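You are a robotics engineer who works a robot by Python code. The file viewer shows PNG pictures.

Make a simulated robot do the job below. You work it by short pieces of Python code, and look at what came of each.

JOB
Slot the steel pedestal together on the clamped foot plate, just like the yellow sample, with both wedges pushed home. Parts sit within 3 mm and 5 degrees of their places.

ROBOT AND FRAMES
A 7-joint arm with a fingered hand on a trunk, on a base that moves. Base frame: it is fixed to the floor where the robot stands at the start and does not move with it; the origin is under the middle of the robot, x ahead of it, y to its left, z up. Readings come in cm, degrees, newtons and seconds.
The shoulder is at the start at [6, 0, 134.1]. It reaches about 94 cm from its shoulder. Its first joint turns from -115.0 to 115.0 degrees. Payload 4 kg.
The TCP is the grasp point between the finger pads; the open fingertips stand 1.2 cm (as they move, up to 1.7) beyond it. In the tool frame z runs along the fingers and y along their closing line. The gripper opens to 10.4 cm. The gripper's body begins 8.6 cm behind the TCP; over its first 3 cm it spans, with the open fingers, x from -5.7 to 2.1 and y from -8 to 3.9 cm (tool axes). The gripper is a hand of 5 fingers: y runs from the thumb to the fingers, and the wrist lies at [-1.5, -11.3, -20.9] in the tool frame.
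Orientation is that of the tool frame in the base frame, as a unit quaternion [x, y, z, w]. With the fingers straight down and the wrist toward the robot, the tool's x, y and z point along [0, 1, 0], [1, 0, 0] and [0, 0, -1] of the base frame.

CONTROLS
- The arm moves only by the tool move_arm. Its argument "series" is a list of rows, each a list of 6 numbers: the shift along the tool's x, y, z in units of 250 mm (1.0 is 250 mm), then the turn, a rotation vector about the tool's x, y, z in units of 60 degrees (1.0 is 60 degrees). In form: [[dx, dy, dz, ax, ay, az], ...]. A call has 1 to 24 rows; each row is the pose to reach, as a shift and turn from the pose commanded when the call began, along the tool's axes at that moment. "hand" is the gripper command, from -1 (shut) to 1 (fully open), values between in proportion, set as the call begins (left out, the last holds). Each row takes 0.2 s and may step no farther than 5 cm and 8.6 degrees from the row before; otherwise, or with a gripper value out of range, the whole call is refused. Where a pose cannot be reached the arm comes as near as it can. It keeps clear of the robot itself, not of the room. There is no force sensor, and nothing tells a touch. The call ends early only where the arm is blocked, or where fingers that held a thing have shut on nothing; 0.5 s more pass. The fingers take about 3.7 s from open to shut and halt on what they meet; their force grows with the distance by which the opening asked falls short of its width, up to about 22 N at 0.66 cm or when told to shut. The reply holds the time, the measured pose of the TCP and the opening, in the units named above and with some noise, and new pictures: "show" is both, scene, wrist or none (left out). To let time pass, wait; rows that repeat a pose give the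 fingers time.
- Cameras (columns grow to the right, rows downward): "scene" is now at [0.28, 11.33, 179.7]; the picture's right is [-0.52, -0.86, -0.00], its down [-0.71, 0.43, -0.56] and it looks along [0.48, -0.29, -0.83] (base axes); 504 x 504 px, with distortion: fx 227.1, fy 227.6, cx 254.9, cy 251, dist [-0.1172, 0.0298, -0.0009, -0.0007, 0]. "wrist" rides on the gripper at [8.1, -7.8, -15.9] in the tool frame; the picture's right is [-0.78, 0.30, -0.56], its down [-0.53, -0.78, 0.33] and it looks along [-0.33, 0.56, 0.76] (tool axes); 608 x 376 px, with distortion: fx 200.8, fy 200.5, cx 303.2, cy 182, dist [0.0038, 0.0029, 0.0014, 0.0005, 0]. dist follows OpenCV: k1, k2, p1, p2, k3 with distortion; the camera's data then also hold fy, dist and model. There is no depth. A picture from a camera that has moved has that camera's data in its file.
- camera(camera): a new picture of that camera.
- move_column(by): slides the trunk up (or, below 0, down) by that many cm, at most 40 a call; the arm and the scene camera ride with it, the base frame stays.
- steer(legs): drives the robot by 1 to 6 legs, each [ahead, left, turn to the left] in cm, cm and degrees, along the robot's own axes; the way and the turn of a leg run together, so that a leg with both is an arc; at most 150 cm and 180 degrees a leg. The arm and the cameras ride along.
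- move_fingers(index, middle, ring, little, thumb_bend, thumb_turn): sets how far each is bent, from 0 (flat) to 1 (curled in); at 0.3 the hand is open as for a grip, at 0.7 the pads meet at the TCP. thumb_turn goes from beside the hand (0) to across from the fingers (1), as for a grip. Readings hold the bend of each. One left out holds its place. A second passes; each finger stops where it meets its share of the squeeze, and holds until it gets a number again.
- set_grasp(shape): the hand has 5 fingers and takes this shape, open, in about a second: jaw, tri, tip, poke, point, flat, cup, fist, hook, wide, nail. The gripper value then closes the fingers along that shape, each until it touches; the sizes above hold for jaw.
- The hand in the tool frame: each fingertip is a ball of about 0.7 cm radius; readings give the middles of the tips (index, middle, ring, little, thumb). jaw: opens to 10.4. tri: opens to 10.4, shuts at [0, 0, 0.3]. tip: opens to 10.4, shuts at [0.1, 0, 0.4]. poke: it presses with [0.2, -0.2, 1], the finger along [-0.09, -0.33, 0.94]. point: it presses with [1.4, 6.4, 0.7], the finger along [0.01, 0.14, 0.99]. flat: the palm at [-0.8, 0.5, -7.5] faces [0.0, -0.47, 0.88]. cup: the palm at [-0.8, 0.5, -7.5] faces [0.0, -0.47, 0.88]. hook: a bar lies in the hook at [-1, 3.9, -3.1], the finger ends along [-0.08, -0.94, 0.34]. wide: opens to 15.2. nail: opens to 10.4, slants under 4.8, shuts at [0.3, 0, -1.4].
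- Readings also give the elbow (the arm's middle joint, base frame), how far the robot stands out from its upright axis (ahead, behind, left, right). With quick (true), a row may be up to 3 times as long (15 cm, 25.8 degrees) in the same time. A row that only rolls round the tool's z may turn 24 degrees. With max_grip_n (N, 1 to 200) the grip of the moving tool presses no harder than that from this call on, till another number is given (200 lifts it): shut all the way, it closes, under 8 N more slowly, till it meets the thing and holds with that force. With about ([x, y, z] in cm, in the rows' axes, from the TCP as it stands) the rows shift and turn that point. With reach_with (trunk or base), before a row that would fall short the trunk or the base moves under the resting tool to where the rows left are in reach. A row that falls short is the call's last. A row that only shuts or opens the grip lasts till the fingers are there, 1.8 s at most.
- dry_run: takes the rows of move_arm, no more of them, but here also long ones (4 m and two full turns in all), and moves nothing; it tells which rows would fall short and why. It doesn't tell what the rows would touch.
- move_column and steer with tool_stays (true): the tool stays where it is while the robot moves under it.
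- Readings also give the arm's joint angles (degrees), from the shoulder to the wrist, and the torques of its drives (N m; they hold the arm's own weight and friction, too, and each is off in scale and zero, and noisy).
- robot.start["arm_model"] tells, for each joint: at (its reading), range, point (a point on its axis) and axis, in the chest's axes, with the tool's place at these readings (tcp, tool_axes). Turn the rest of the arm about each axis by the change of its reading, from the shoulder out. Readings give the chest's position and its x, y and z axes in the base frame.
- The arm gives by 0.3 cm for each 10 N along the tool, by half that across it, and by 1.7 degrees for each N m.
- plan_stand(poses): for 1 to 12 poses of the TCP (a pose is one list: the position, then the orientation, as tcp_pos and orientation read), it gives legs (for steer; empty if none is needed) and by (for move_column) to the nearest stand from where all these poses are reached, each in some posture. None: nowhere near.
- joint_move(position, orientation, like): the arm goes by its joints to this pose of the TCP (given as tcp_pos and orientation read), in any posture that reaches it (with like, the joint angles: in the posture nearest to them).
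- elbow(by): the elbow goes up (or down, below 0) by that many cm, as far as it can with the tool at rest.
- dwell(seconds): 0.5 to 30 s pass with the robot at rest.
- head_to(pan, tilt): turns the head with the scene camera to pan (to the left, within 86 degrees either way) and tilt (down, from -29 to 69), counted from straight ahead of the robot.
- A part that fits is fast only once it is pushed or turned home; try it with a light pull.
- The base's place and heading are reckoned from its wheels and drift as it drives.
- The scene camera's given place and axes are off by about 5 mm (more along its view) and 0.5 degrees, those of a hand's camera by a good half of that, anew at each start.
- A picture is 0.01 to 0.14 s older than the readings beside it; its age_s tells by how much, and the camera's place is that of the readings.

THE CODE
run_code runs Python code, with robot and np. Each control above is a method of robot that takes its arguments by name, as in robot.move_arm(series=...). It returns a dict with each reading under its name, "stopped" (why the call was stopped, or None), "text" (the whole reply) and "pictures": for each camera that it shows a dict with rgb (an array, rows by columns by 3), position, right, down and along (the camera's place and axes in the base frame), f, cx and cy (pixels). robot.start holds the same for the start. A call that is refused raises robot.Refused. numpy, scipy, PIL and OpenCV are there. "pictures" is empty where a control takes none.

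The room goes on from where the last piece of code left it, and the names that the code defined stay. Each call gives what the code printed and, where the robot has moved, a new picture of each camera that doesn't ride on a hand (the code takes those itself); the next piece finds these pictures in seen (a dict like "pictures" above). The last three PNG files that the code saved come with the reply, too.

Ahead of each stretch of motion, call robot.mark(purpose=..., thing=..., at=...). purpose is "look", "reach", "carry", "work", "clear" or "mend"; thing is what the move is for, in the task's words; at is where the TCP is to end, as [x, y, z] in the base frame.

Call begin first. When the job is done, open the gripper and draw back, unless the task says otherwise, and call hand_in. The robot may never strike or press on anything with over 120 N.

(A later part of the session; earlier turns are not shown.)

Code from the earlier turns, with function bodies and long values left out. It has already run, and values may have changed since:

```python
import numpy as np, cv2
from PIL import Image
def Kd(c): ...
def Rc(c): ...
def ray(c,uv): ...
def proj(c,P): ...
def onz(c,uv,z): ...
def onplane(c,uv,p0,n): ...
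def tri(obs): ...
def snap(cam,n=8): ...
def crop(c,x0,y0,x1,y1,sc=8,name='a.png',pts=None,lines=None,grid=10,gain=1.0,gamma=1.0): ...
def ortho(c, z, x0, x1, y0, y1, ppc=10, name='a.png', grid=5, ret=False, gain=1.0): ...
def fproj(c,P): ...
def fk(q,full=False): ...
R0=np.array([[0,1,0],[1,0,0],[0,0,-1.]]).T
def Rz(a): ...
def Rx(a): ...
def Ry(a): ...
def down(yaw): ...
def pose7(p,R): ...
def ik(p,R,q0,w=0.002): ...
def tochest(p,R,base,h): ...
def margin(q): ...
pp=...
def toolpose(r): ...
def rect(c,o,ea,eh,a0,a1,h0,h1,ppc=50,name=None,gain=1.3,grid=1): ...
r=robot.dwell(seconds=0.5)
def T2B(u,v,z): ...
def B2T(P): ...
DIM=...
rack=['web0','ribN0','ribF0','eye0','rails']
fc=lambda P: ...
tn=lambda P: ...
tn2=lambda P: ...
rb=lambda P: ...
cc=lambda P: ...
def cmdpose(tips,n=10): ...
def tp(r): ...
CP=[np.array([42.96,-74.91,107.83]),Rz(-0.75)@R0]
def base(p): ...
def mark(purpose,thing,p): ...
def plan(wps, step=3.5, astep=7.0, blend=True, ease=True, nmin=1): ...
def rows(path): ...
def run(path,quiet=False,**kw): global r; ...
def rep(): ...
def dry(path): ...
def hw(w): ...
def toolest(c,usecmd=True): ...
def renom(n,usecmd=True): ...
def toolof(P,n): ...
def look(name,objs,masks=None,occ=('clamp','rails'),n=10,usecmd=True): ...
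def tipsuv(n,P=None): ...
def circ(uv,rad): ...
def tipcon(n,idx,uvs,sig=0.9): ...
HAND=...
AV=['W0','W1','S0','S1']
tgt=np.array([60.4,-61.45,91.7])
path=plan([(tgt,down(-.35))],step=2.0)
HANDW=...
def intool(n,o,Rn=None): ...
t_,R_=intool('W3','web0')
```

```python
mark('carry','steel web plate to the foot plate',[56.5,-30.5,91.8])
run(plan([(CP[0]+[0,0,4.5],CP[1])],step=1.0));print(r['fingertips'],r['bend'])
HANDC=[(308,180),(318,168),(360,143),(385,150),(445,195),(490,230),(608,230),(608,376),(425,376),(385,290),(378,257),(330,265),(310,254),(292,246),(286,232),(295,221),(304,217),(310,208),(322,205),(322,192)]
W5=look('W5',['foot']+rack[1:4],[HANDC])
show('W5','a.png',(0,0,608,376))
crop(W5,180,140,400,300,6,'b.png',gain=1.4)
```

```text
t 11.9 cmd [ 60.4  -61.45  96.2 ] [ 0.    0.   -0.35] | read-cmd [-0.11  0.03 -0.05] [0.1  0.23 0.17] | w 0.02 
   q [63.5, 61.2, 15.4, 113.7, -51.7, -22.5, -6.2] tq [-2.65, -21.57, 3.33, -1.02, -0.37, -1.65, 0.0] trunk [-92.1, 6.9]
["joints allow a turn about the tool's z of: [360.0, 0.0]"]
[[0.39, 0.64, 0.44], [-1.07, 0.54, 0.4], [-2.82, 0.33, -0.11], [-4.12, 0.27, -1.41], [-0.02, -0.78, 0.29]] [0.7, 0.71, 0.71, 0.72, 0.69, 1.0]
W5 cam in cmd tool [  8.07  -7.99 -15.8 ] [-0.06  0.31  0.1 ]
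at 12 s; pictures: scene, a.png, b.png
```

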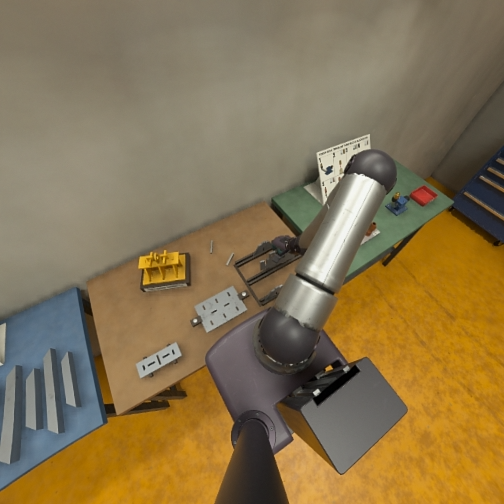

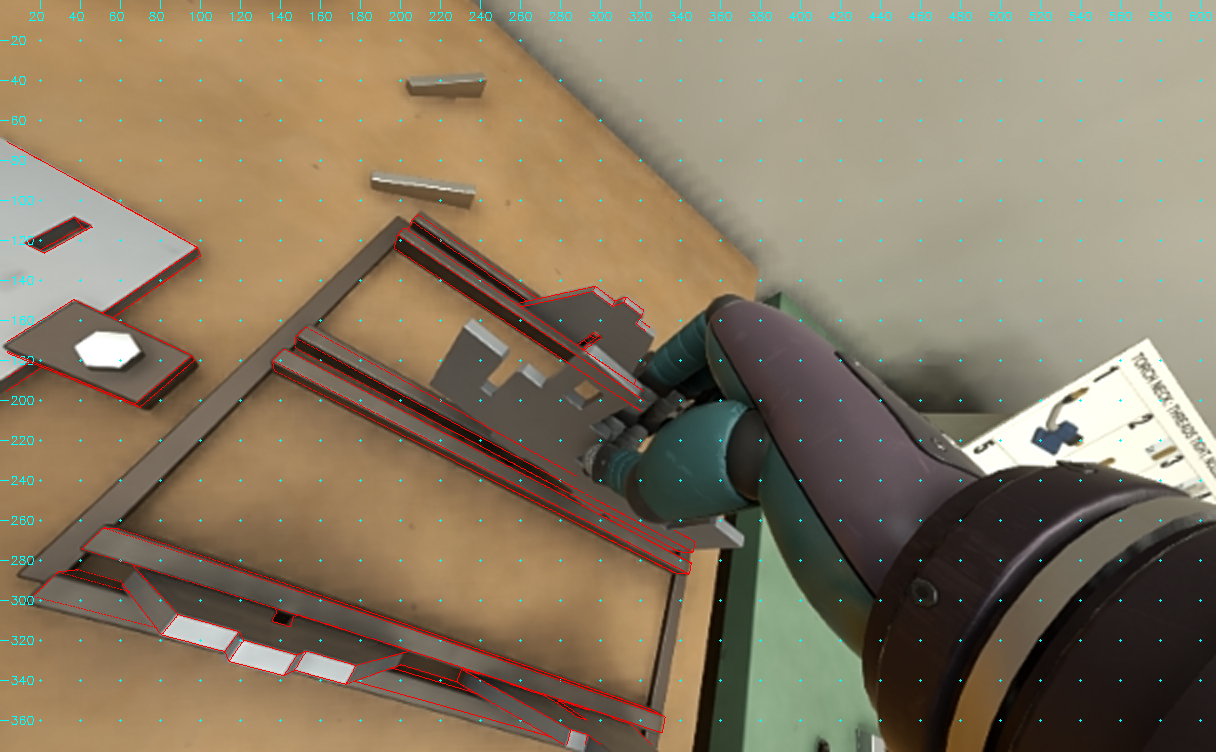

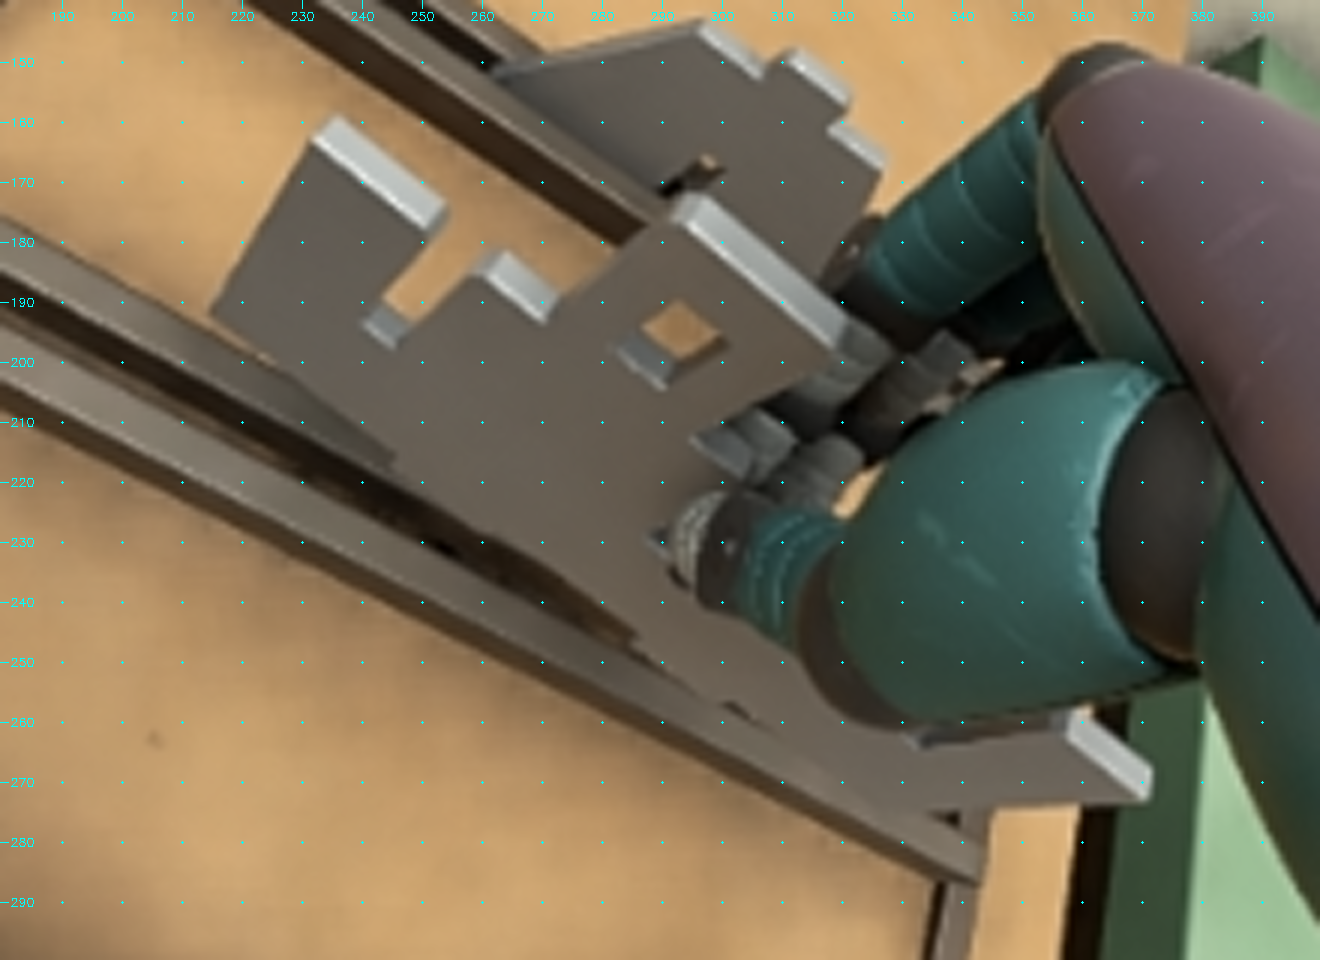

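```python
src2=r'''
def edgenormals(o):
    L,_,_=OBJ[o]['shape'](PR);N=[];import matplotlib.path as _m
    return None
def edgeinfo(o):
    L,_,_=OBJ[o]['shape'](PR);N=[]
    for li,l in enumerate(L):
        m=len(l);ar=np.sum(l[:,0]*np.roll(l[:,1],-1)-l[:,1]*np.roll(l[:,0],-1));sg=np.sign(ar)
        if li>0 and cv2.pointPolygonTest(L[0].astype(np.float32),tuple(map(float,l[0])),False)>0: sg=-sg
        for i in range(m):
            a=l[(i+1)%m]-l[i];b=l[i]-l[i-1];a=a/(np.linalg.norm(a)+1e-12);b=b/(np.linalg.norm(b)+1e-12)
            na=np.array([a[1],-a[0],0])*sg;nb=np.array([b[1],-b[0],0])*sg
            N+=[(na,[0,0,-1],1),(na,[0,0,1],1)]
            a0=l[(i+1)%m]-l[i];b0=l[i]-l[i-1]
            if a0@b0/(np.linalg.norm(a0)*np.linalg.norm(b0)+1e-9)<0.9: N.append((na,nb,float(sg*(b[0]*a[1]-b[1]*a[0])>0)))
    return np.array([x[0] for x in N]),np.array([x[1] for x in N],float),np.array([x[2] for x in N])
_measure0=globals().get('_measure0',measure)
def measure(n,rng=2.0,sep=2.0,thr=3.0):
    _measure0(n,rng,sep,thr);C=camof(n)['position']
    for o,m in VIEW[n]['meas'].items():
        E=edges(o);ix={tuple(e):i for i,e in enumerate(E)};k=np.array([ix[tuple(e)] for e in m['e']])
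        n1,n2,cv=edgeinfo(o);R,t=OBJ[o]['pose'](PR);n1=n1[k]@R.T;n2=n2[k]@R.T;cv=cv[k]
        Vx=verts(PR,o);A=Vx[m['e'][:,0]];B=Vx[m['e'][:,1]];X=A+(B-A)*m['s'][:,None];w=C-X
        bis=n1+n2;cen=-bis/np.maximum(1+(n1*n2).sum(1),.3)[:,None];bis=bis/(np.linalg.norm(bis,axis=1,keepdims=True)+1e-9)
        mm=np.cross(B-A,w);mm/=np.linalg.norm(mm,axis=1,keepdims=True)+1e-12;mm*=np.sign((mm*bis).sum(1))[:,None]
        sil=((n1*w).sum(1)>0)!=((n2*w).sum(1)>0)
        m['b']=(cen+np.where(sil[:,None],mm,bis))*cv[:,None];m['sil']=sil;m['k']=k
        ycc=VIEW[n]['ycc'][...,0];f=lambda q:map_coordinates(ycc,[q[:,1],q[:,0]],order=1,mode='nearest')
        a=f(m['m']+m['n']*1.2);b=f(m['m']-m['n']*1.2);m['con']=(a-b)/(a+b+1)
def resid(P,n,o):
    m=VIEW[n]['meas'][o];Vx=verts(P,o);A=Vx[m['e'][:,0]];B=Vx[m['e'][:,1]]
    X=A+(B-A)*m['s'][:,None]+m['b']*P[OBJ[o].get('bev','bev')]
    return ((fproj(camof(n,P),X)-m['m'])*m['n']).sum(1)+m['con']*P['bias']
'''
exec(src2);open('fitlib2.py','w').write(src2)
par('bev',.0,.1);par('bevf',.0,.1);par('bias',0,.5);OBJ['foot']['bev']=OBJ['cap0']['bev']='bevf'
def addheld(o,n,shape,Rn,gp,v,s=(1,1,1,15,15,15)):
    par6(o,v,s);gp=np.array(gp,float)
    def f(P):
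        p,R=toolof(P,n);g=get6(P,o);Ro=R@rv(g[3:])@Rn;return Ro,p+R@g[:3]-Ro@gp
    OBJ[o]=dict(shape=shape,pose=f,Rn=Rn,gp=gp,view=n)
    if o not in VIEW[n]['objs']: VIEW[n]['objs'].append(o)
RH=R0.T@UPV
addheld('web5','W5',sh_web,RH,[0,5.7,0],[0,0,.4,0,0,7])
ptcon('a','W5','web5',lambda P:[(-P['wL'],7,.3),(P['wL'],7,.3),(-P['wL'],0,.3),(-P['P']/2-1.22,7+P['th'],.3),(-P['P']/2+1.22,7+P['th'],.3)],[(231.5,163),(370.5,273),(214.3,191.7),(292.5,175.5),(319.3,198.3)],1)
solve([],['web5'],its=6);print(EXTRA['a'](PR));EXTRA.pop('a');pp('web5')
PRI['H']=(7,.3)
AV.append('W5');fit(AV,rngs=(2,1.5,1.2,1.0))
pp('wrist','W1','W2','W3','W5','foot',*rack,'web5');pp(*DIM,'bev','bevf','bias');pp('wrist.f','wrist.cx','wrist.cy','wrist.k1')
show('W5','a.png',(200,145,385,290))
```

```text
[-0.17 -0.54  0.35  0.06 -0.08  0.07  1.01  1.21 -1.11 -0.87]
web5 [-0.183, -0.083, 0.488, 1.657, -2.302, 8.559] sd [0.055, 0.069, 0.118, 0.774, 0.435, 0.486]

W0 {'foot': (314, 0.08), 'cap0': (143, 0.04), 'web0': (16, 0.05), 'ribN0': (11, 0.07), 'ribF0': (4, 0.01)}
W1 {'foot': (396, 0.04), 'web0': (224, 0.1), 'ribN0': (155, 0.19), 'ribF0': (5, 0.35), 'eye0': (65, 0.11)}
S0 {'foot': (44, 0.04), 'cap0': (60, 0.04), 'ribF0': (2, 0.05)}
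S1 {'foot': (76, 0.05), 'cap0': (82, 0.05), 'ribF0': (2, 0.05)}
W2 {'foot': (387, 0.05), 'web0': (228, 0.1), 'ribN0': (309, 0.1), 'ribF0': (80, 0.16), 'eye0': (142, 0.14)}
W3 {'foot': (382, 0.05), 'web0': (351, 0.1), 'ribN0': (407, 0.12), 'ribF0': (133, 0.17), 'eye0': (108, 0.09)}
W5 {'foot': (393, 0.04), 'ribN0': (336, 0.06), 'ribF0': (99, 0.16), 'eye0': (137, 0.12), 'web5': (397, 0.13)}
wrist [-0.166, -0.007, -0.006, -0.392, 0.231, 0.046] sd [0.052, 0.077, 0.165, 0.129, 0.129, 0.129]
W1 [-0.023, -0.053, 0.007, -0.072, -0.092, -0.033] sd [0.079, 0.074, 0.064, 0.063, 0.065, 0.056]
W2 [-0.035, 0.042, -0.028, 0.068, -0.011, 0.014] sd [0.055, 0.055, 0.05, 0.058, 0.057, 0.051]
W3 [0.076, 0.045, 0.046, 0.017, 0.097, 0.021] sd [0.057, 0.054, 0.058, 0.052, 0.057, 0.05]
W5 [-0.007, -0.019, -0.035, 0.033, -0.036, 0.022] sd [0.055, 0.054, 0.052, 0.056, 0.057, 0.05]
foot [56.486, -30.415, 85.576, -0.003, -0.0, -0.177] sd [0.133, 0.152, 0.191, 0.02, 0.02, 0.161]
web0 [60.424, -61.375, 85.373, 0.029, -0.565, -0.113] sd [0.112, 0.098, 0.187, 0.077, 0.22, 0.169]
ribN0 [49.465, -53.867, 85.377, 0.044, -0.839, -0.207] sd [0.1, 0.099, 0.187, 0.074, 0.187, 0.16]
ribF0 [71.374, -61.42, 85.372, -0.019, -0.134, 0.111] sd [0.152, 0.107, 0.187, 0.097, 0.469, 0.314]
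eye0 [49.358, -68.826, 85.376, -0.012, -0.343, -0.194] sd [0.101, 0.11, 0.187, 0.093, 0.19, 0.168]
rails [60.401, -61.55, 86.624, -0.0, -0.0, -0.1] sd [0.116, 0.418, 0.559, 0.02, 0.02, 0.227]
web5 [-0.186, -0.121, 0.646, 1.214, -2.234, 8.486] sd [0.086, 0.08, 0.165, 0.246, 0.116, 0.164]

P=5.990(0.026) fL=9.460(0.043) fW=6.482(0.031) rtc=3.808(0.019) sw=0.364(0.014) rsl=1.067(0.016) wsl=1.256(0.037) fT=0.798(0.027) T=0.498(0.008) H=7.143(0.058) wsb=0.343(0.009) wst=0.526(0.023) wfl=0.815(0.196) wsd=3.531(0.050) tw=1.376(0.010) th=3.851(0.022) tc=0.155(0.015) tch=0.351(0.081) wtb=1.200(0.100) td=0.552(0.066) tbc=0.058(0.099) wL=8.468(0.036) h0=0.556(0.023) h1=2.583(0.027) hw=0.484(0.010) rsb=0.372(0.010) rsd=3.719(0.053) rfl=1.000(0.300) rst=0.500(0.100) rtb=0.983(0.097) rB=5.870(0.081) rV=0.666(0.161) rA=2.760(0.012) ttw=1.060(0.006) ttw2=0.768(0.005) tth=0.952(0.010) er=1.869(0.020) ec=3.300(0.063) ehc=3.200(0.400) ehr=0.950(0.200) cL=8.439(0.055) cW=2.886(0.033) csw=0.363(0.048) cel=1.950(0.200) ctl=1.500(0.200) crl=1.090(0.069) cT=0.726(0.035) gL=7.000(-1.000) g0=1.000(-1.000) g1=1.900(-1.000) gT=0.800(-1.000) kP=10.985(0.062) kg=0.400(0.100) kw=0.802(0.199) kL=15.097(0.227) kH=1.600(-1.000) bev=-0.076(0.017) bevf=-0.042(0.050) bias=-0.333(0.051) 
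wrist.f=0.004(0.003) wrist.cx=0.251(0.503) wrist.cy=0.276(0.484) wrist.k1=0.000(0.001)
at 12 s; pictures: a.png
```

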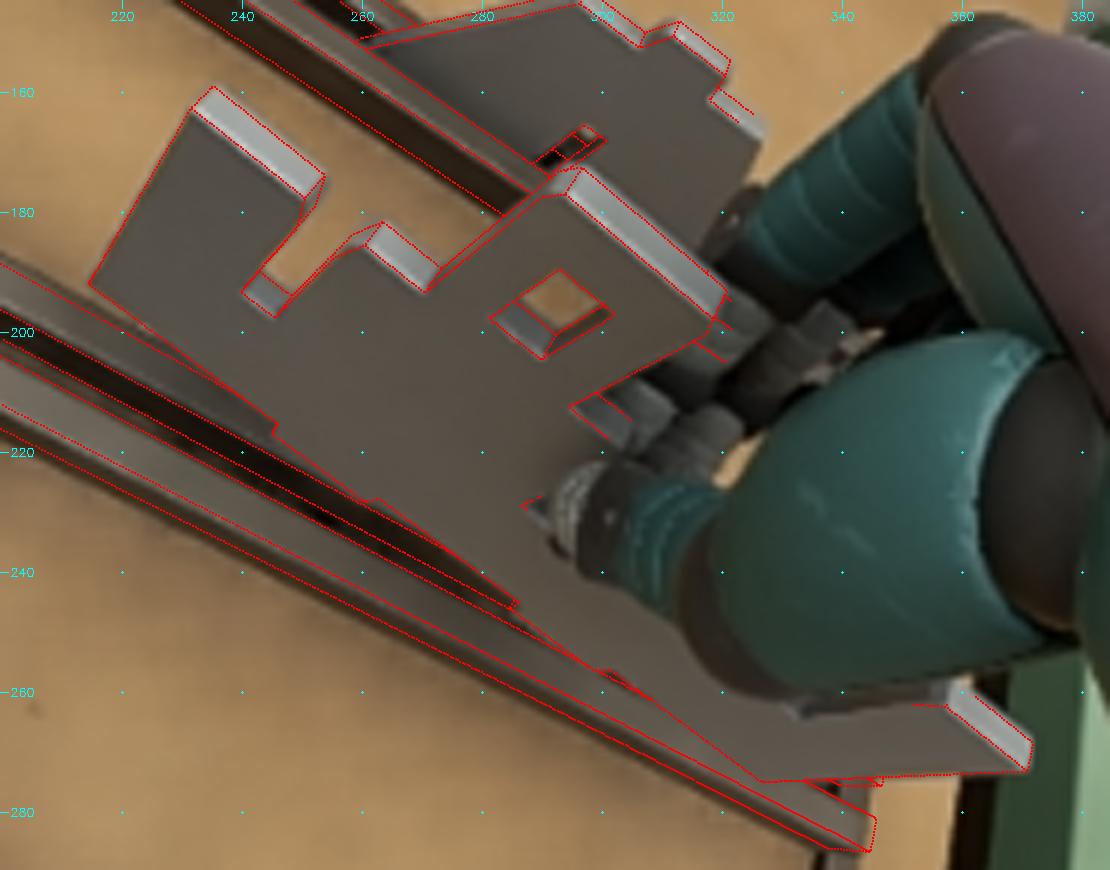

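```python
def sh_rib(P):
    H=P['H'];return [mirror(ribbase(P)+[(P['ttw'],H),(P['ttw'],H+P['tth']-P['ttc']),(P['ttw2'],H+P['tth'])])],-P['T']/2,P['T']/2
for o in('ribN0','ribF0'): OBJ[o]['shape']=sh_rib
par('ttc',.4,.15);par('ti',.12,.1);par('bi',.1,.1);par('ri',.12,.1);par('tbc',.12,.1);par('td',.65,.15)
def verts(P,o):
    sh=OBJ[o]['shape'];L,z0,z1=sh(P);R,t=OBJ[o]['pose'](P)
    A=np.vstack(L);n=len(A);ins=np.zeros(n)
    if sh.__name__ in('sh_web','sh_rib','sh_eye'):
        ins[A[:,1]<-.1]=P['bi']
        if sh.__name__!='sh_eye': ins[A[:,1]>A[:,1].max()-1e-3]=P['ti'] if sh.__name__=='sh_web' else P['ri']
    return np.vstack([np.c_[A,z0+ins],np.c_[A,z1-ins]])@R.T+t
par('bev',.02,.02);par('bevf',.02,.02);par('T',.6,.03);par('bias',0,.3)
fit(AV,rngs=(1.5,1.2,1.0,1.0))
pp('wrist','W1','W2','W3','W5','foot',*rack,'web5');pp(*DIM,'bev','bevf','bias','ti','bi','ri','ttc');pp('wrist.f','wrist.cx','wrist.cy','wrist.k1')
show('W5','a.png',(200,145,385,290));show('W3','b.png',(20,280,230,376))
```

```text
W0 {'foot': (310, 0.1), 'cap0': (139, 0.04), 'web0': (17, 0.04), 'ribN0': (11, 0.07), 'ribF0': (3, 0.03)}
W1 {'foot': (431, 0.05), 'web0': (222, 0.11), 'ribN0': (145, 0.13), 'ribF0': (5, 0.52), 'eye0': (72, 0.13)}
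S0 {'foot': (44, 0.04), 'cap0': (60, 0.04), 'ribF0': (2, 0.06)}
S1 {'foot': (76, 0.05), 'cap0': (81, 0.05), 'ribF0': (2, 0.03)}
W2 {'foot': (385, 0.05), 'web0': (235, 0.11), 'ribN0': (294, 0.09), 'ribF0': (91, 0.16), 'eye0': (154, 0.13)}
W3 {'foot': (382, 0.05), 'web0': (337, 0.1), 'ribN0': (447, 0.15), 'ribF0': (135, 0.17), 'eye0': (77, 0.15)}
W5 {'foot': (392, 0.04), 'ribN0': (341, 0.07), 'ribF0': (112, 0.17), 'eye0': (152, 0.12), 'web5': (388, 0.11)}
wrist [-0.164, -0.049, -0.002, -0.304, 0.236, 0.01] sd [0.052, 0.078, 0.165, 0.128, 0.129, 0.129]
W1 [-0.021, -0.049, 0.014, -0.054, -0.085, -0.033] sd [0.078, 0.074, 0.063, 0.062, 0.064, 0.056]
W2 [-0.033, 0.045, -0.035, 0.046, -0.012, 0.009] sd [0.055, 0.054, 0.049, 0.057, 0.057, 0.05]
W3 [0.068, 0.037, 0.036, 0.023, 0.097, 0.019] sd [0.057, 0.054, 0.058, 0.052, 0.057, 0.05]
W5 [-0.005, -0.021, -0.039, 0.022, -0.025, 0.017] sd [0.054, 0.054, 0.052, 0.055, 0.057, 0.05]
foot [56.506, -30.429, 85.617, -0.002, -0.001, -0.267] sd [0.133, 0.151, 0.19, 0.02, 0.02, 0.161]
web0 [60.389, -61.376, 85.33, 0.021, -0.393, -0.209] sd [0.111, 0.098, 0.188, 0.078, 0.223, 0.169]
ribN0 [49.432, -53.852, 85.329, 0.02, -0.515, -0.319] sd [0.1, 0.099, 0.188, 0.073, 0.186, 0.16]
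ribF0 [71.338, -61.433, 85.33, -0.026, -0.09, -0.013] sd [0.153, 0.108, 0.189, 0.097, 0.458, 0.319]
eye0 [49.357, -68.794, 85.337, 0.03, -0.456, -0.153] sd [0.101, 0.11, 0.188, 0.092, 0.188, 0.168]
rails [60.373, -61.55, 86.624, -0.0, -0.0, -0.173] sd [0.116, 0.418, 0.559, 0.02, 0.02, 0.227]
web5 [-0.174, -0.139, 0.646, 1.22, -2.279, 8.589] sd [0.086, 0.08, 0.166, 0.254, 0.117, 0.164]

P=5.990(0.026) fL=9.474(0.042) fW=6.493(0.028) rtc=3.807(0.019) sw=0.340(0.007) rsl=1.045(0.012) wsl=1.237(0.040) fT=0.811(0.013) T=0.541(0.007) H=7.202(0.061) wsb=0.334(0.008) wst=0.514(0.021) wfl=0.740(0.197) wsd=3.601(0.053) tw=1.394(0.009) th=3.851(0.022) tc=0.163(0.014) tch=0.345(0.081) wtb=1.200(0.100) td=0.650(0.150) tbc=0.120(0.100) wL=8.469(0.037) h0=0.552(0.023) h1=2.545(0.026) hw=0.470(0.010) rsb=0.354(0.010) rsd=3.730(0.060) rfl=1.005(0.300) rst=0.513(0.096) rtb=1.000(0.100) rB=5.926(0.133) rV=0.610(0.271) rA=2.770(0.012) ttw=1.045(0.006) ttw2=0.780(0.005) tth=0.972(0.010) er=1.852(0.020) ec=3.346(0.061) ehc=3.200(0.400) ehr=0.950(0.200) cL=8.460(0.055) cW=2.902(0.030) csw=0.363(0.059) cel=1.950(0.200) ctl=1.500(0.200) crl=1.048(0.068) cT=0.755(0.022) gL=7.000(-1.000) g0=1.000(-1.000) g1=1.900(-1.000) gT=0.800(-1.000) kP=10.975(0.062) kg=0.400(0.100) kw=0.802(0.199) kL=15.097(0.227) kH=1.600(-1.000) bev=0.001(0.013) bevf=0.010(0.019) bias=-0.174(0.051) ti=-0.015(0.004) bi=0.100(0.100) ri=0.007(0.002) ttc=0.510(0.050) 
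wrist.f=0.003(0.003) wrist.cx=0.236(0.502) wrist.cy=0.194(0.485) wrist.k1=0.000(0.001)
at 12 s; pictures: a.png, b.png
```

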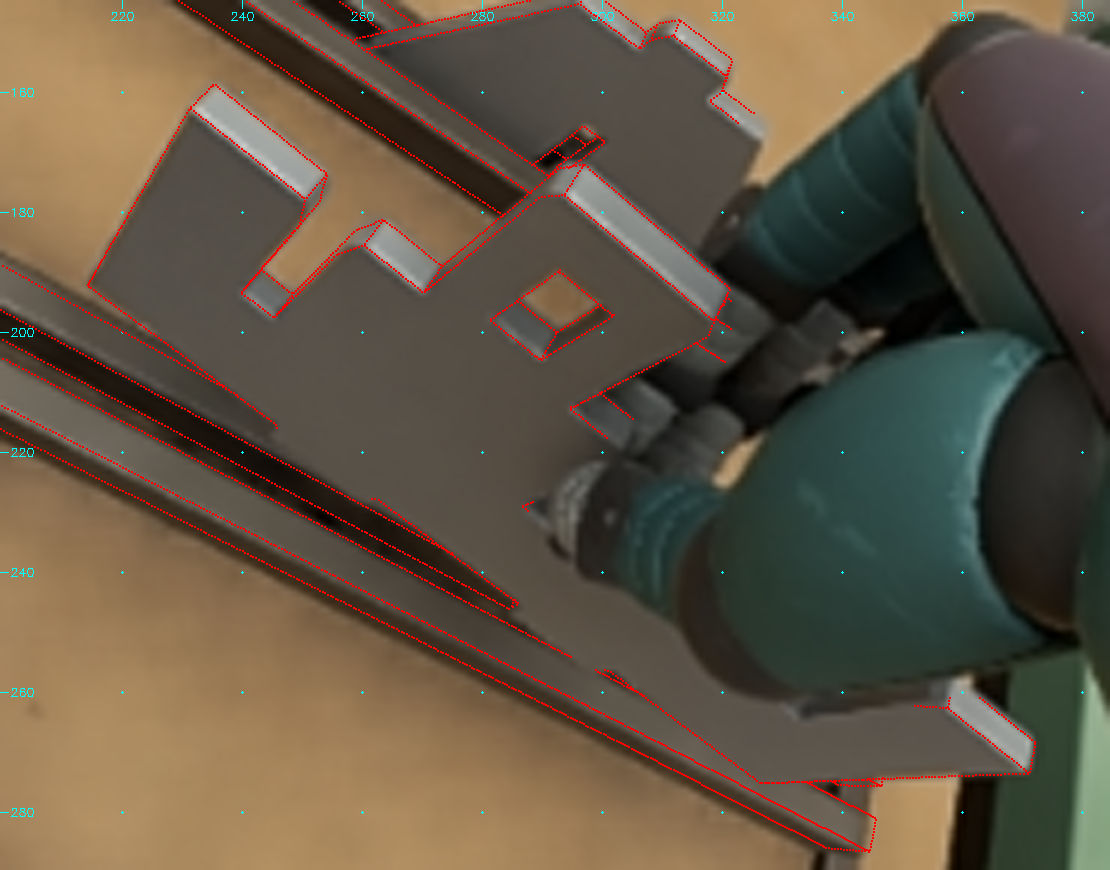

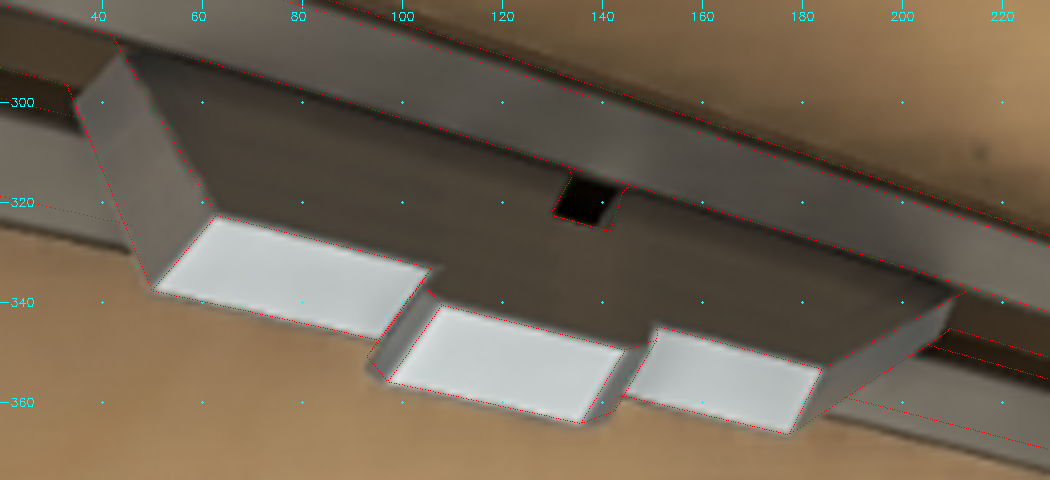

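```python
for k in('ti','bi','ri'): par(k,0,0)
par('rim',.03,.03);par('td',.6,.15)
_measure1=measure
def measure(n,rng=2.0,sep=2.0,thr=3.0):
    _measure1(n,rng,sep,thr)
    for o,m in VIEW[n]['meas'].items():
        m['rim']=np.zeros((len(m['s']),3))
        if OBJ[o]['shape'].__name__ in('sh_web','sh_rib','sh_eye'):
            n1,n2,cv=edgeinfo(o);n1=n1[m['k']];n2=n2[m['k']];cv=cv[m['k']];R,t=OBJ[o]['pose'](PR)
            oth=np.where((n1[:,1]>.95)[:,None],n2,np.where((n2[:,1]>.95)[:,None],n1,0))*[1,0,1]
            oth=oth/(np.linalg.norm(oth,axis=1,keepdims=True)+1e-9)
            m['rim']=(oth*np.where(cv>0,-1,1)[:,None])@R.T
def resid(P,n,o):
    m=VIEW[n]['meas'][o];Vx=verts(P,o);A=Vx[m['e'][:,0]];B=Vx[m['e'][:,1]]
    X=A+(B-A)*m['s'][:,None]+m['b']*P[OBJ[o].get('bev','bev')]+m['rim']*P['rim']
    return ((fproj(camof(n,P),X)-m['m'])*m['n']).sum(1)+m['con']*P['bias']
fit(AV,rngs=(1.5,1.2,1.0,1.0))
pp('wrist','W1','W2','W3','W5','foot',*rack,'web5');pp(*DIM,'bev','bevf','bias','rim','ttc');pp('wrist.f','wrist.cx','wrist.cy','wrist.k1')
def resplot(n,name,box_,k=10):
    show(n,name,box_);im=np.array(Image.open(name));x0,y0,x1,y1=box_;sc=im.shape[1]/(x1-x0)
    for o,m in VIEW[n]['meas'].items():
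        e=resid(PR,n,o)
        for q,nn,ee in zip(m['m'],m['n'],e):
            a=(q-[x0,y0]+.5)*sc;b=a-nn*ee*k*sc
            cv2.line(im,tuple(map(int,a)),tuple(map(int,b)),(0,255,0),1)
    Image.fromarray(im).save(name)
resplot('W5','a.png',(200,135,385,290));resplot('W3','b.png',(20,280,230,376));resplot('W3','c.png',(200,115,385,250))
```

```text
W0 {'foot': (312, 0.08), 'cap0': (139, 0.04), 'web0': (17, 0.06), 'ribN0': (10, 0.07), 'ribF0': (3, 0.02), 'eye0': (1, 0.26)}
W1 {'foot': (433, 0.05), 'web0': (224, 0.11), 'ribN0': (147, 0.08), 'ribF0': (6, 0.37), 'eye0': (74, 0.12)}
S0 {'foot': (44, 0.03), 'cap0': (60, 0.05), 'ribF0': (2, 0.02)}
S1 {'foot': (76, 0.05), 'cap0': (81, 0.05), 'ribF0': (2, 0.1)}
W2 {'foot': (387, 0.05), 'web0': (234, 0.1), 'ribN0': (278, 0.08), 'ribF0': (91, 0.13), 'eye0': (154, 0.13)}
W3 {'foot': (383, 0.05), 'web0': (348, 0.14), 'ribN0': (459, 0.13), 'ribF0': (137, 0.13), 'eye0': (77, 0.1)}
W5 {'foot': (390, 0.04), 'ribN0': (322, 0.06), 'ribF0': (113, 0.13), 'eye0': (152, 0.14), 'web5': (388, 0.16)}
wrist [-0.144, -0.012, -0.018, -0.314, 0.229, -0.043] sd [0.052, 0.077, 0.165, 0.128, 0.128, 0.129]
W1 [-0.034, -0.026, 0.011, -0.075, -0.078, -0.046] sd [0.078, 0.074, 0.063, 0.062, 0.064, 0.055]
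W2 [-0.036, 0.03, -0.041, 0.064, -0.018, 0.007] sd [0.055, 0.054, 0.049, 0.057, 0.057, 0.05]
W3 [0.077, 0.038, 0.035, 0.027, 0.082, 0.028] sd [0.057, 0.054, 0.058, 0.051, 0.056, 0.05]
W5 [0.005, -0.029, -0.037, 0.03, -0.012, 0.017] sd [0.055, 0.054, 0.052, 0.054, 0.057, 0.05]
foot [56.531, -30.455, 85.647, -0.002, -0.0, -0.287] sd [0.133, 0.151, 0.19, 0.02, 0.02, 0.161]
web0 [60.411, -61.371, 85.36, 0.004, -0.584, -0.269] sd [0.111, 0.098, 0.189, 0.078, 0.217, 0.169]
ribN0 [49.419, -53.858, 85.357, 0.011, -0.336, -0.285] sd [0.1, 0.099, 0.189, 0.073, 0.19, 0.16]
ribF0 [71.387, -61.414, 85.36, -0.023, -0.605, -0.03] sd [0.151, 0.107, 0.19, 0.097, 0.434, 0.308]
eye0 [49.371, -68.759, 85.366, 0.041, -0.518, -0.094] sd [0.1, 0.109, 0.189, 0.093, 0.187, 0.168]
rails [60.397, -61.55, 86.624, -0.0, -0.0, -0.169] sd [0.116, 0.418, 0.559, 0.02, 0.02, 0.226]
web5 [-0.168, -0.134, 0.638, 0.988, -2.174, 8.557] sd [0.086, 0.08, 0.168, 0.256, 0.116, 0.165]

P=5.982(0.026) fL=9.457(0.041) fW=6.488(0.028) rtc=3.804(0.019) sw=0.348(0.007) rsl=1.053(0.012) wsl=1.245(0.040) fT=0.826(0.013) T=0.564(0.008) H=7.196(0.065) wsb=0.333(0.008) wst=0.510(0.019) wfl=0.666(0.185) wsd=3.589(0.057) tw=1.388(0.009) th=3.855(0.022) tc=0.152(0.014) tch=0.347(0.083) wtb=1.200(0.100) td=0.628(0.083) tbc=0.120(0.100) wL=8.455(0.036) h0=0.544(0.023) h1=2.565(0.027) hw=0.471(0.009) rsb=0.366(0.010) rsd=3.729(0.073) rfl=1.002(0.299) rst=0.509(0.092) rtb=1.001(0.100) rB=5.901(0.129) rV=0.542(0.264) rA=2.779(0.012) ttw=1.030(0.006) ttw2=0.793(0.005) tth=0.991(0.010) er=1.835(0.020) ec=3.351(0.061) ehc=3.200(0.400) ehr=0.950(0.200) cL=8.438(0.055) cW=2.895(0.030) csw=0.367(0.058) cel=1.950(0.200) ctl=1.500(0.200) crl=1.073(0.068) cT=0.754(0.022) gL=7.000(-1.000) g0=1.000(-1.000) g1=1.900(-1.000) gT=0.800(-1.000) kP=10.999(0.061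) kg=0.400(0.100) kw=0.802(0.199) kL=15.097(0.227) kH=1.600(-1.000) bev=-0.003(0.013) bevf=0.011(0.019) bias=-0.335(0.052) rim=0.018(0.002) ttc=0.346(0.040) 
wrist.f=0.005(0.003) wrist.cx=0.431(0.500) wrist.cy=0.518(0.483) wrist.k1=0.000(0.001)
at 12 s; pictures: a.png, b.png, c.png
```

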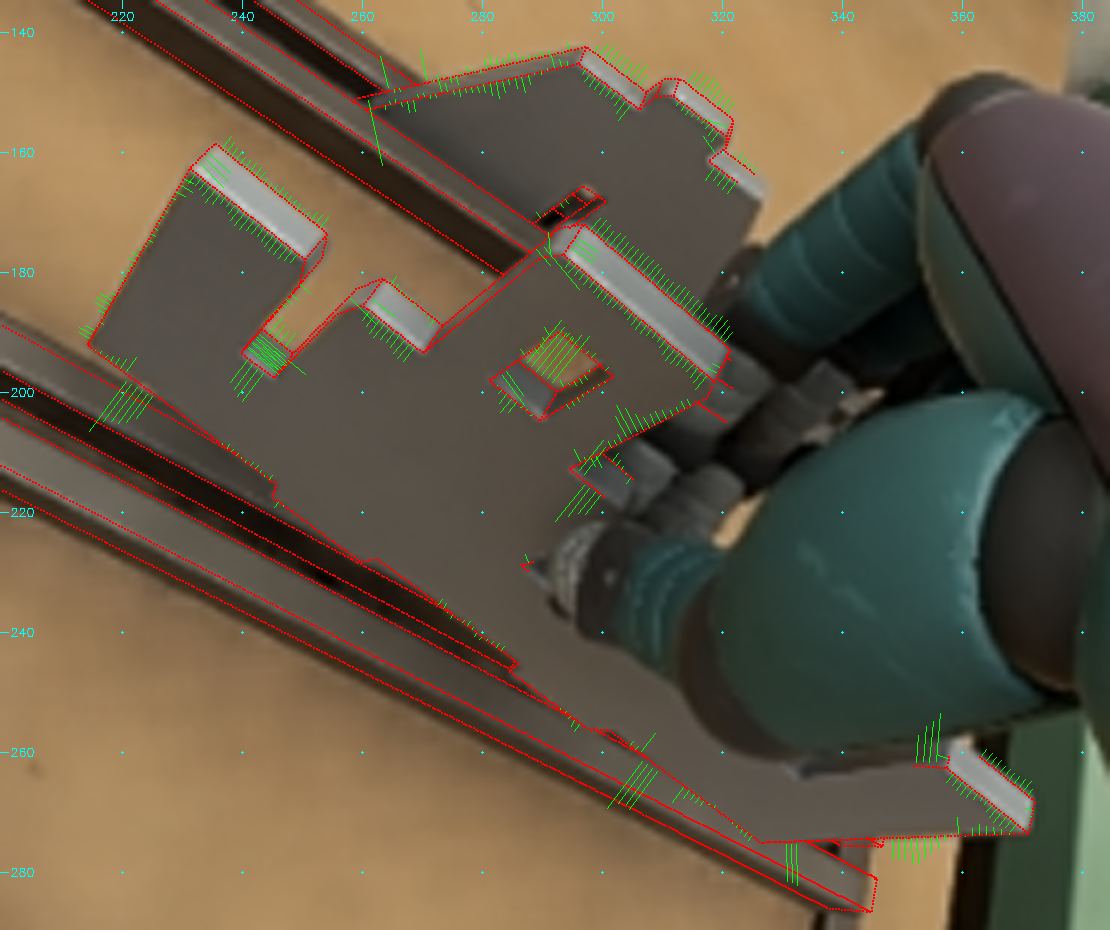

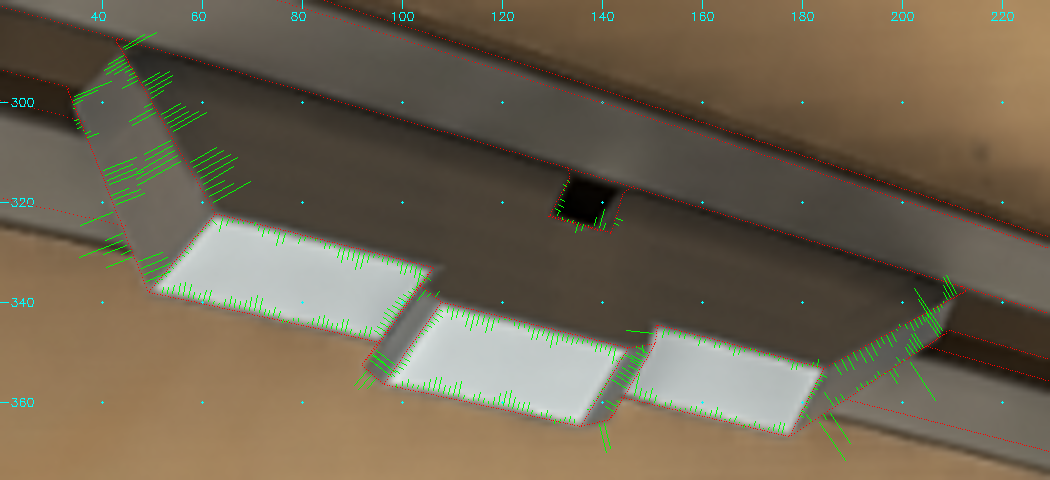

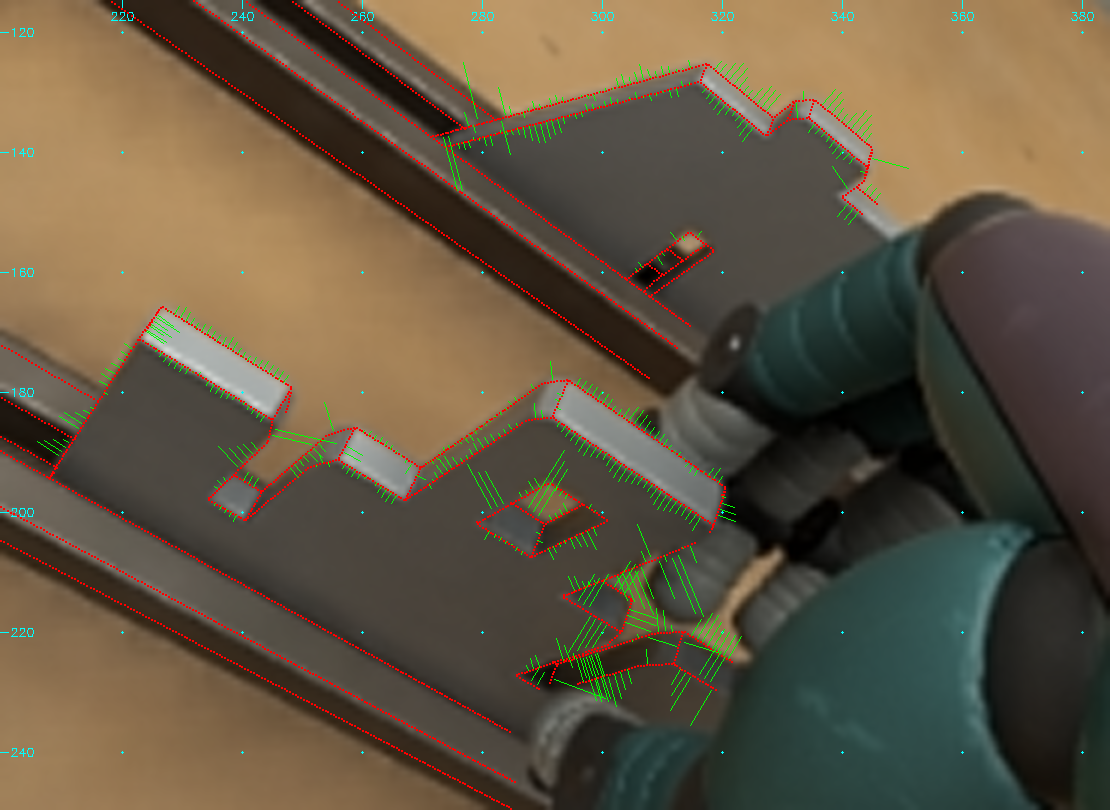

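```python
def footpose(): 
    g=get6(PR,'foot');return rv(g[3:]),g[:3]
def toolfor(o,Rgoal,tgoal):
    g=get6(PR,o);Rh=rv(g[3:])@OBJ[o]['Rn'];th=g[:3]-Rh@OBJ[o]['gp']
    R=Rgoal@Rh.T;return tgoal-R@th,R
Rf,tf=footpose()
p1,Rg=toolfor('web5',Rf@UPV,tf+[0,0,1.8])
print(p1,lg(Rg@R0.T))
path=plan([(np.array([p1[0],p1[1]-2.5,96.2]),Rg),(p1,Rg)],step=2.5)
if dry(path):
    mark('carry','steel web plate to the foot plate',p1-[0,0,1.8])
    run(path);print(r['fingertips'],r['bend'])
    W6=look('W6',['foot'],[HANDC])
    addheld('web6','W6',sh_web,RH,[0,5.7,0],get6(PR,'web5'))
    show('W6','a.png',(0,0,608,376))
    crop(W6,170,130,400,310,5,'b.png',gain=1.2)
```

```text
[ 56.63 -30.29  93.79] [ 2.17 -0.99  8.27]
every row is in reach
t 15.6 cmd [ 56.63 -30.29  93.79] [ 2.17 -0.99  8.27] | read-cmd [-0.14  0.27  0.1 ] [-0.14 -0.17  0.12] | w 0.02 
   q [18.9, 74.3, 20.0, 134.7, 0.7, -62.4, -28.1] tq [-2.87, -16.52, 4.25, 3.25, -1.22, -1.56, 0.04] trunk [-92.1, 6.9]
["joints allow a turn about the tool's z of: [310.0, -60.0]"]
[[0.63, 0.59, 0.35], [-1.15, 0.36, 0.29], [-2.82, 0.33, -0.11], [-4.18, 0.27, -1.27], [0.12, -0.96, 0.37]] [0.7, 0.71, 0.71, 0.72, 0.69, 1.0]
W6 cam in cmd tool [  8.29  -7.9  -15.87] [-0.31 -0.04  0.06]
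at 16 s; pictures: scene, a.png, b.png
```

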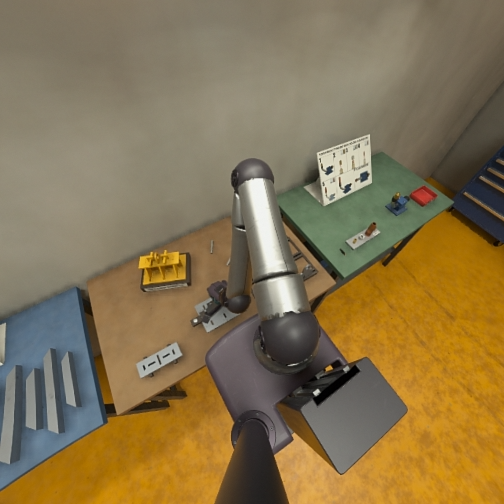

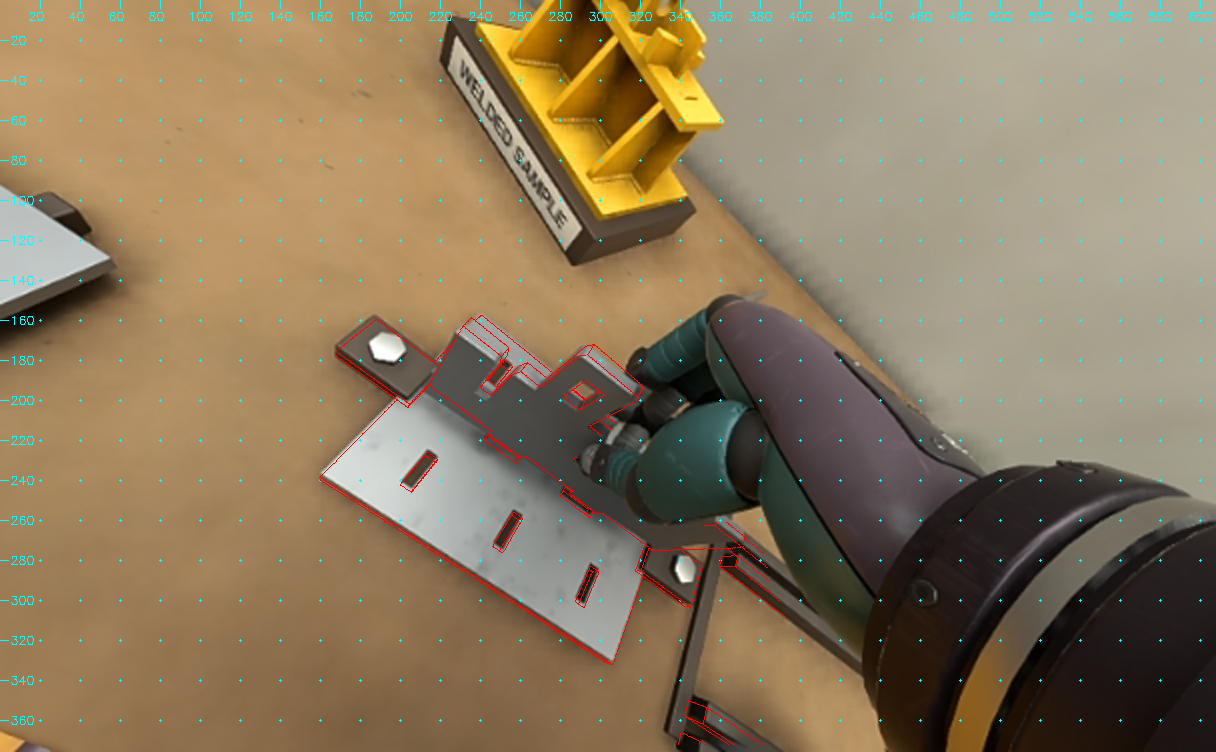

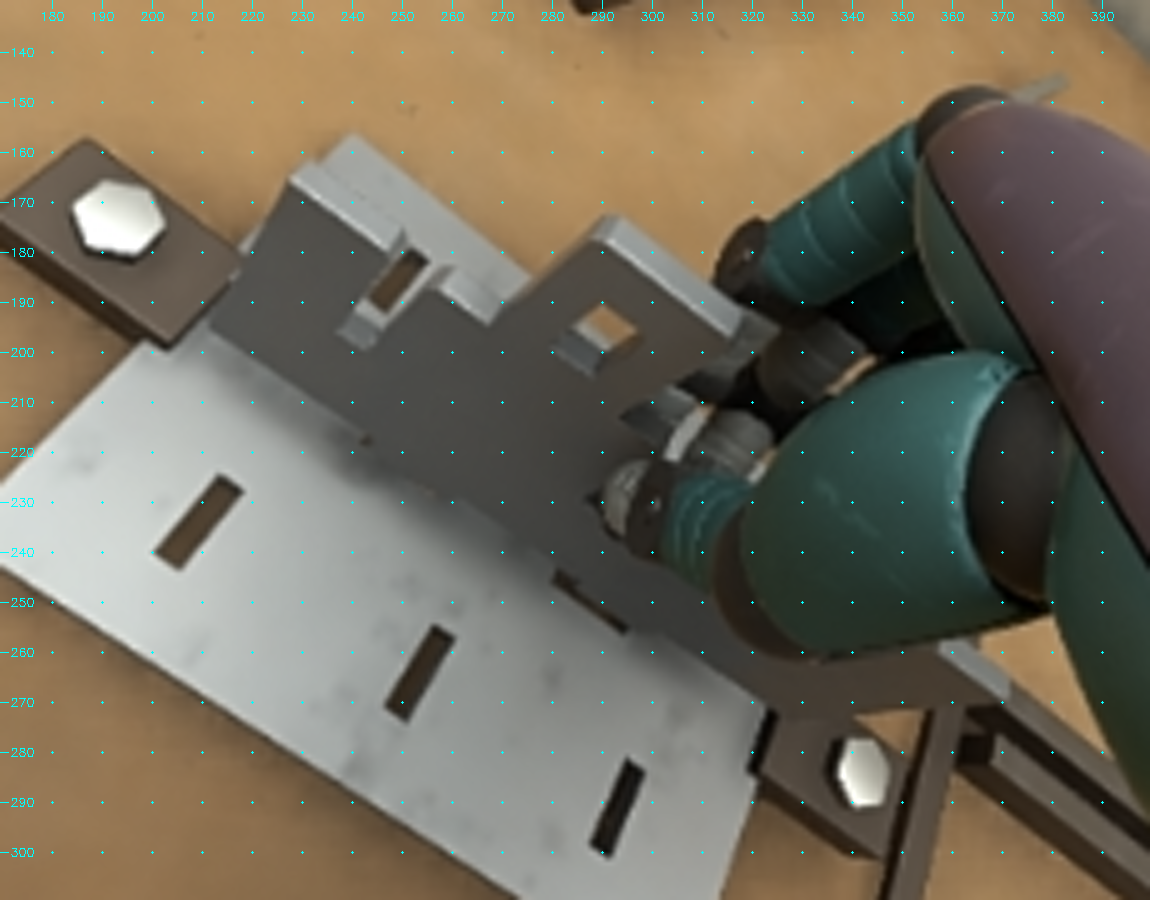

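```python
wpts=lambda P:[(-P['wL'],P['H'],.3),(P['wL'],P['H'],.3),(-P['wL'],0,.3),(-P['P']/2-1.22,P['H']+P['th'],.3),(-P['P']/2+1.22,P['H']+P['th'],.3)]
ptcon('a','W6','web6',wpts,[(227.3,165.8),(370.3,270),(211,194.5),(289,176.3),(316.5,197.7)],1)
solve([],['web6'],its=6);EXTRA.pop('a')
par('T',.6,.01);par('bias',-.1,.1);PRI['td']=(.7,.2);PRI['tbc']=(.15,.15)
fit(['W6'],['W6','web6'],rngs=(3,2,1.5))
AV.append('W6');fit(AV,rngs=(1.5,1.2,1.0,1.0))
pp('wrist','W6','foot','web5','web6');pp(*DIM,'bev','bevf','bias','rim','ttc');pp('wrist.f','wrist.cx','wrist.cy','wrist.k1')
def relfoot(o,Rn,P=None):
    P=P or PR;g=get6(P,'foot');Rf,tf=rv(g[3:]),g[:3];R,t=OBJ[o]['pose'](P);return np.r_[Rf.T@(t-tf),lg(Rf.T@R@Rn.T)]
def withsd(f):
    keys,C=COV;a=f(PR);J=np.zeros((len(a),len(keys)))
    for i,k in enumerate(keys):
        o=PR[k];PR[k]=o+1e-5;J[:,i]=(f(PR)-a)/1e-5;PR[k]=o
    print(np.round(a,3).tolist(),'+-',np.round(np.sqrt(np.diag(J@C@J.T)),3).tolist());return a
withsd(lambda P:relfoot('web6',UPV,P))
resplot('W6','a.png',(195,145,385,305));crop(W6,225,205,310,270,12,'b.png',gain=1.8);crop(W6,280,0,375,75,10,'c.png')
```

```text
W6 {'foot': (294, 0.07), 'web6': (391, 0.15)}
W0 {'foot': (314, 0.08), 'cap0': (139, 0.04), 'web0': (16, 0.05), 'ribN0': (10, 0.08), 'ribF0': (2, 0.03), 'eye0': (1, 0.28)}
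W1 {'foot': (395, 0.05), 'web0': (223, 0.11), 'ribN0': (149, 0.1), 'ribF0': (3, 0.71), 'eye0': (73, 0.12)}
S0 {'foot': (44, 0.03), 'cap0': (60, 0.05), 'ribF0': (1, 0.05)}
S1 {'foot': (76, 0.04), 'cap0': (81, 0.05), 'ribF0': (2, 0.03)}
W2 {'foot': (386, 0.05), 'web0': (231, 0.1), 'ribN0': (324, 0.1), 'ribF0': (89, 0.12), 'eye0': (132, 0.18)}
W3 {'foot': (381, 0.05), 'web0': (352, 0.15), 'ribN0': (469, 0.14), 'ribF0': (136, 0.12), 'eye0': (73, 0.1)}
W5 {'foot': (390, 0.04), 'ribN0': (370, 0.06), 'ribF0': (113, 0.12), 'eye0': (120, 0.16), 'web5': (400, 0.17)}
W6 {'foot': (301, 0.06), 'web6': (393, 0.14)}
wrist [-0.148, 0.004, -0.045, -0.306, 0.207, -0.124] sd [0.05, 0.071, 0.162, 0.112, 0.12, 0.107]
W6 [-0.074, -0.022, -0.012, 0.006, 0.002, -0.02] sd [0.076, 0.083, 0.062, 0.084, 0.087, 0.07]
foot [56.613, -30.375, 85.602, -0.002, -0.001, -0.338] sd [0.113, 0.102, 0.164, 0.02, 0.02, 0.129]
web5 [-0.18, -0.121, 0.72, 0.709, -2.211, 8.621] sd [0.082, 0.078, 0.154, 0.231, 0.109, 0.139]
web6 [-0.103, -0.158, 0.795, 1.466, -3.082, 6.614] sd [0.082, 0.078, 0.154, 0.234, 0.128, 0.14]

P=5.990(0.017) fL=9.477(0.027) fW=6.505(0.021) rtc=3.811(0.015) sw=0.352(0.005) rsl=1.053(0.010) wsl=1.249(0.038) fT=0.810(0.012) T=0.577(0.006) H=7.257(0.055) wsb=0.333(0.006) wst=0.507(0.018) wfl=0.758(0.209) wsd=3.600(0.047) tw=1.388(0.007) th=3.893(0.019) tc=0.158(0.011) tch=0.313(0.076) wtb=1.217(0.087) td=0.717(0.053) tbc=0.131(0.139) wL=8.474(0.025) h0=0.567(0.019) h1=2.597(0.023) hw=0.469(0.008) rsb=0.363(0.010) rsd=3.842(0.056) rfl=0.976(0.298) rst=0.467(0.092) rtb=1.000(0.100) rB=5.908(0.130) rV=0.653(0.271) rA=2.789(0.009) ttw=1.032(0.005) ttw2=0.798(0.004) tth=0.985(0.009) er=1.839(0.019) ec=3.362(0.061) ehc=3.200(0.400) ehr=0.950(0.200) cL=8.461(0.048) cW=2.905(0.029) csw=0.369(0.057) cel=1.950(0.200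) ctl=1.500(0.200) crl=1.067(0.068) cT=0.749(0.021) gL=7.000(-1.000) g0=1.000(-1.000) g1=1.900(-1.000) gT=0.800(-1.000) kP=11.033(0.053) kg=0.400(0.100) kw=0.802(0.199) kL=15.097(0.227) kH=1.600(-1.000) bev=0.006(0.011) bevf=0.001(0.016) bias=-0.262(0.044) rim=0.020(0.002) ttc=0.343(0.038) 
wrist.f=0.005(0.003) wrist.cx=0.430(0.459) wrist.cy=0.749(0.459) wrist.k1=0.000(0.001) 
[-0.279, 0.014, 1.71, -0.979, 0.233, 2.076] +- [0.028, 0.016, 0.059, 0.14, 0.246, 0.095]
at 16 s; pictures: a.png, b.png, c.png
```

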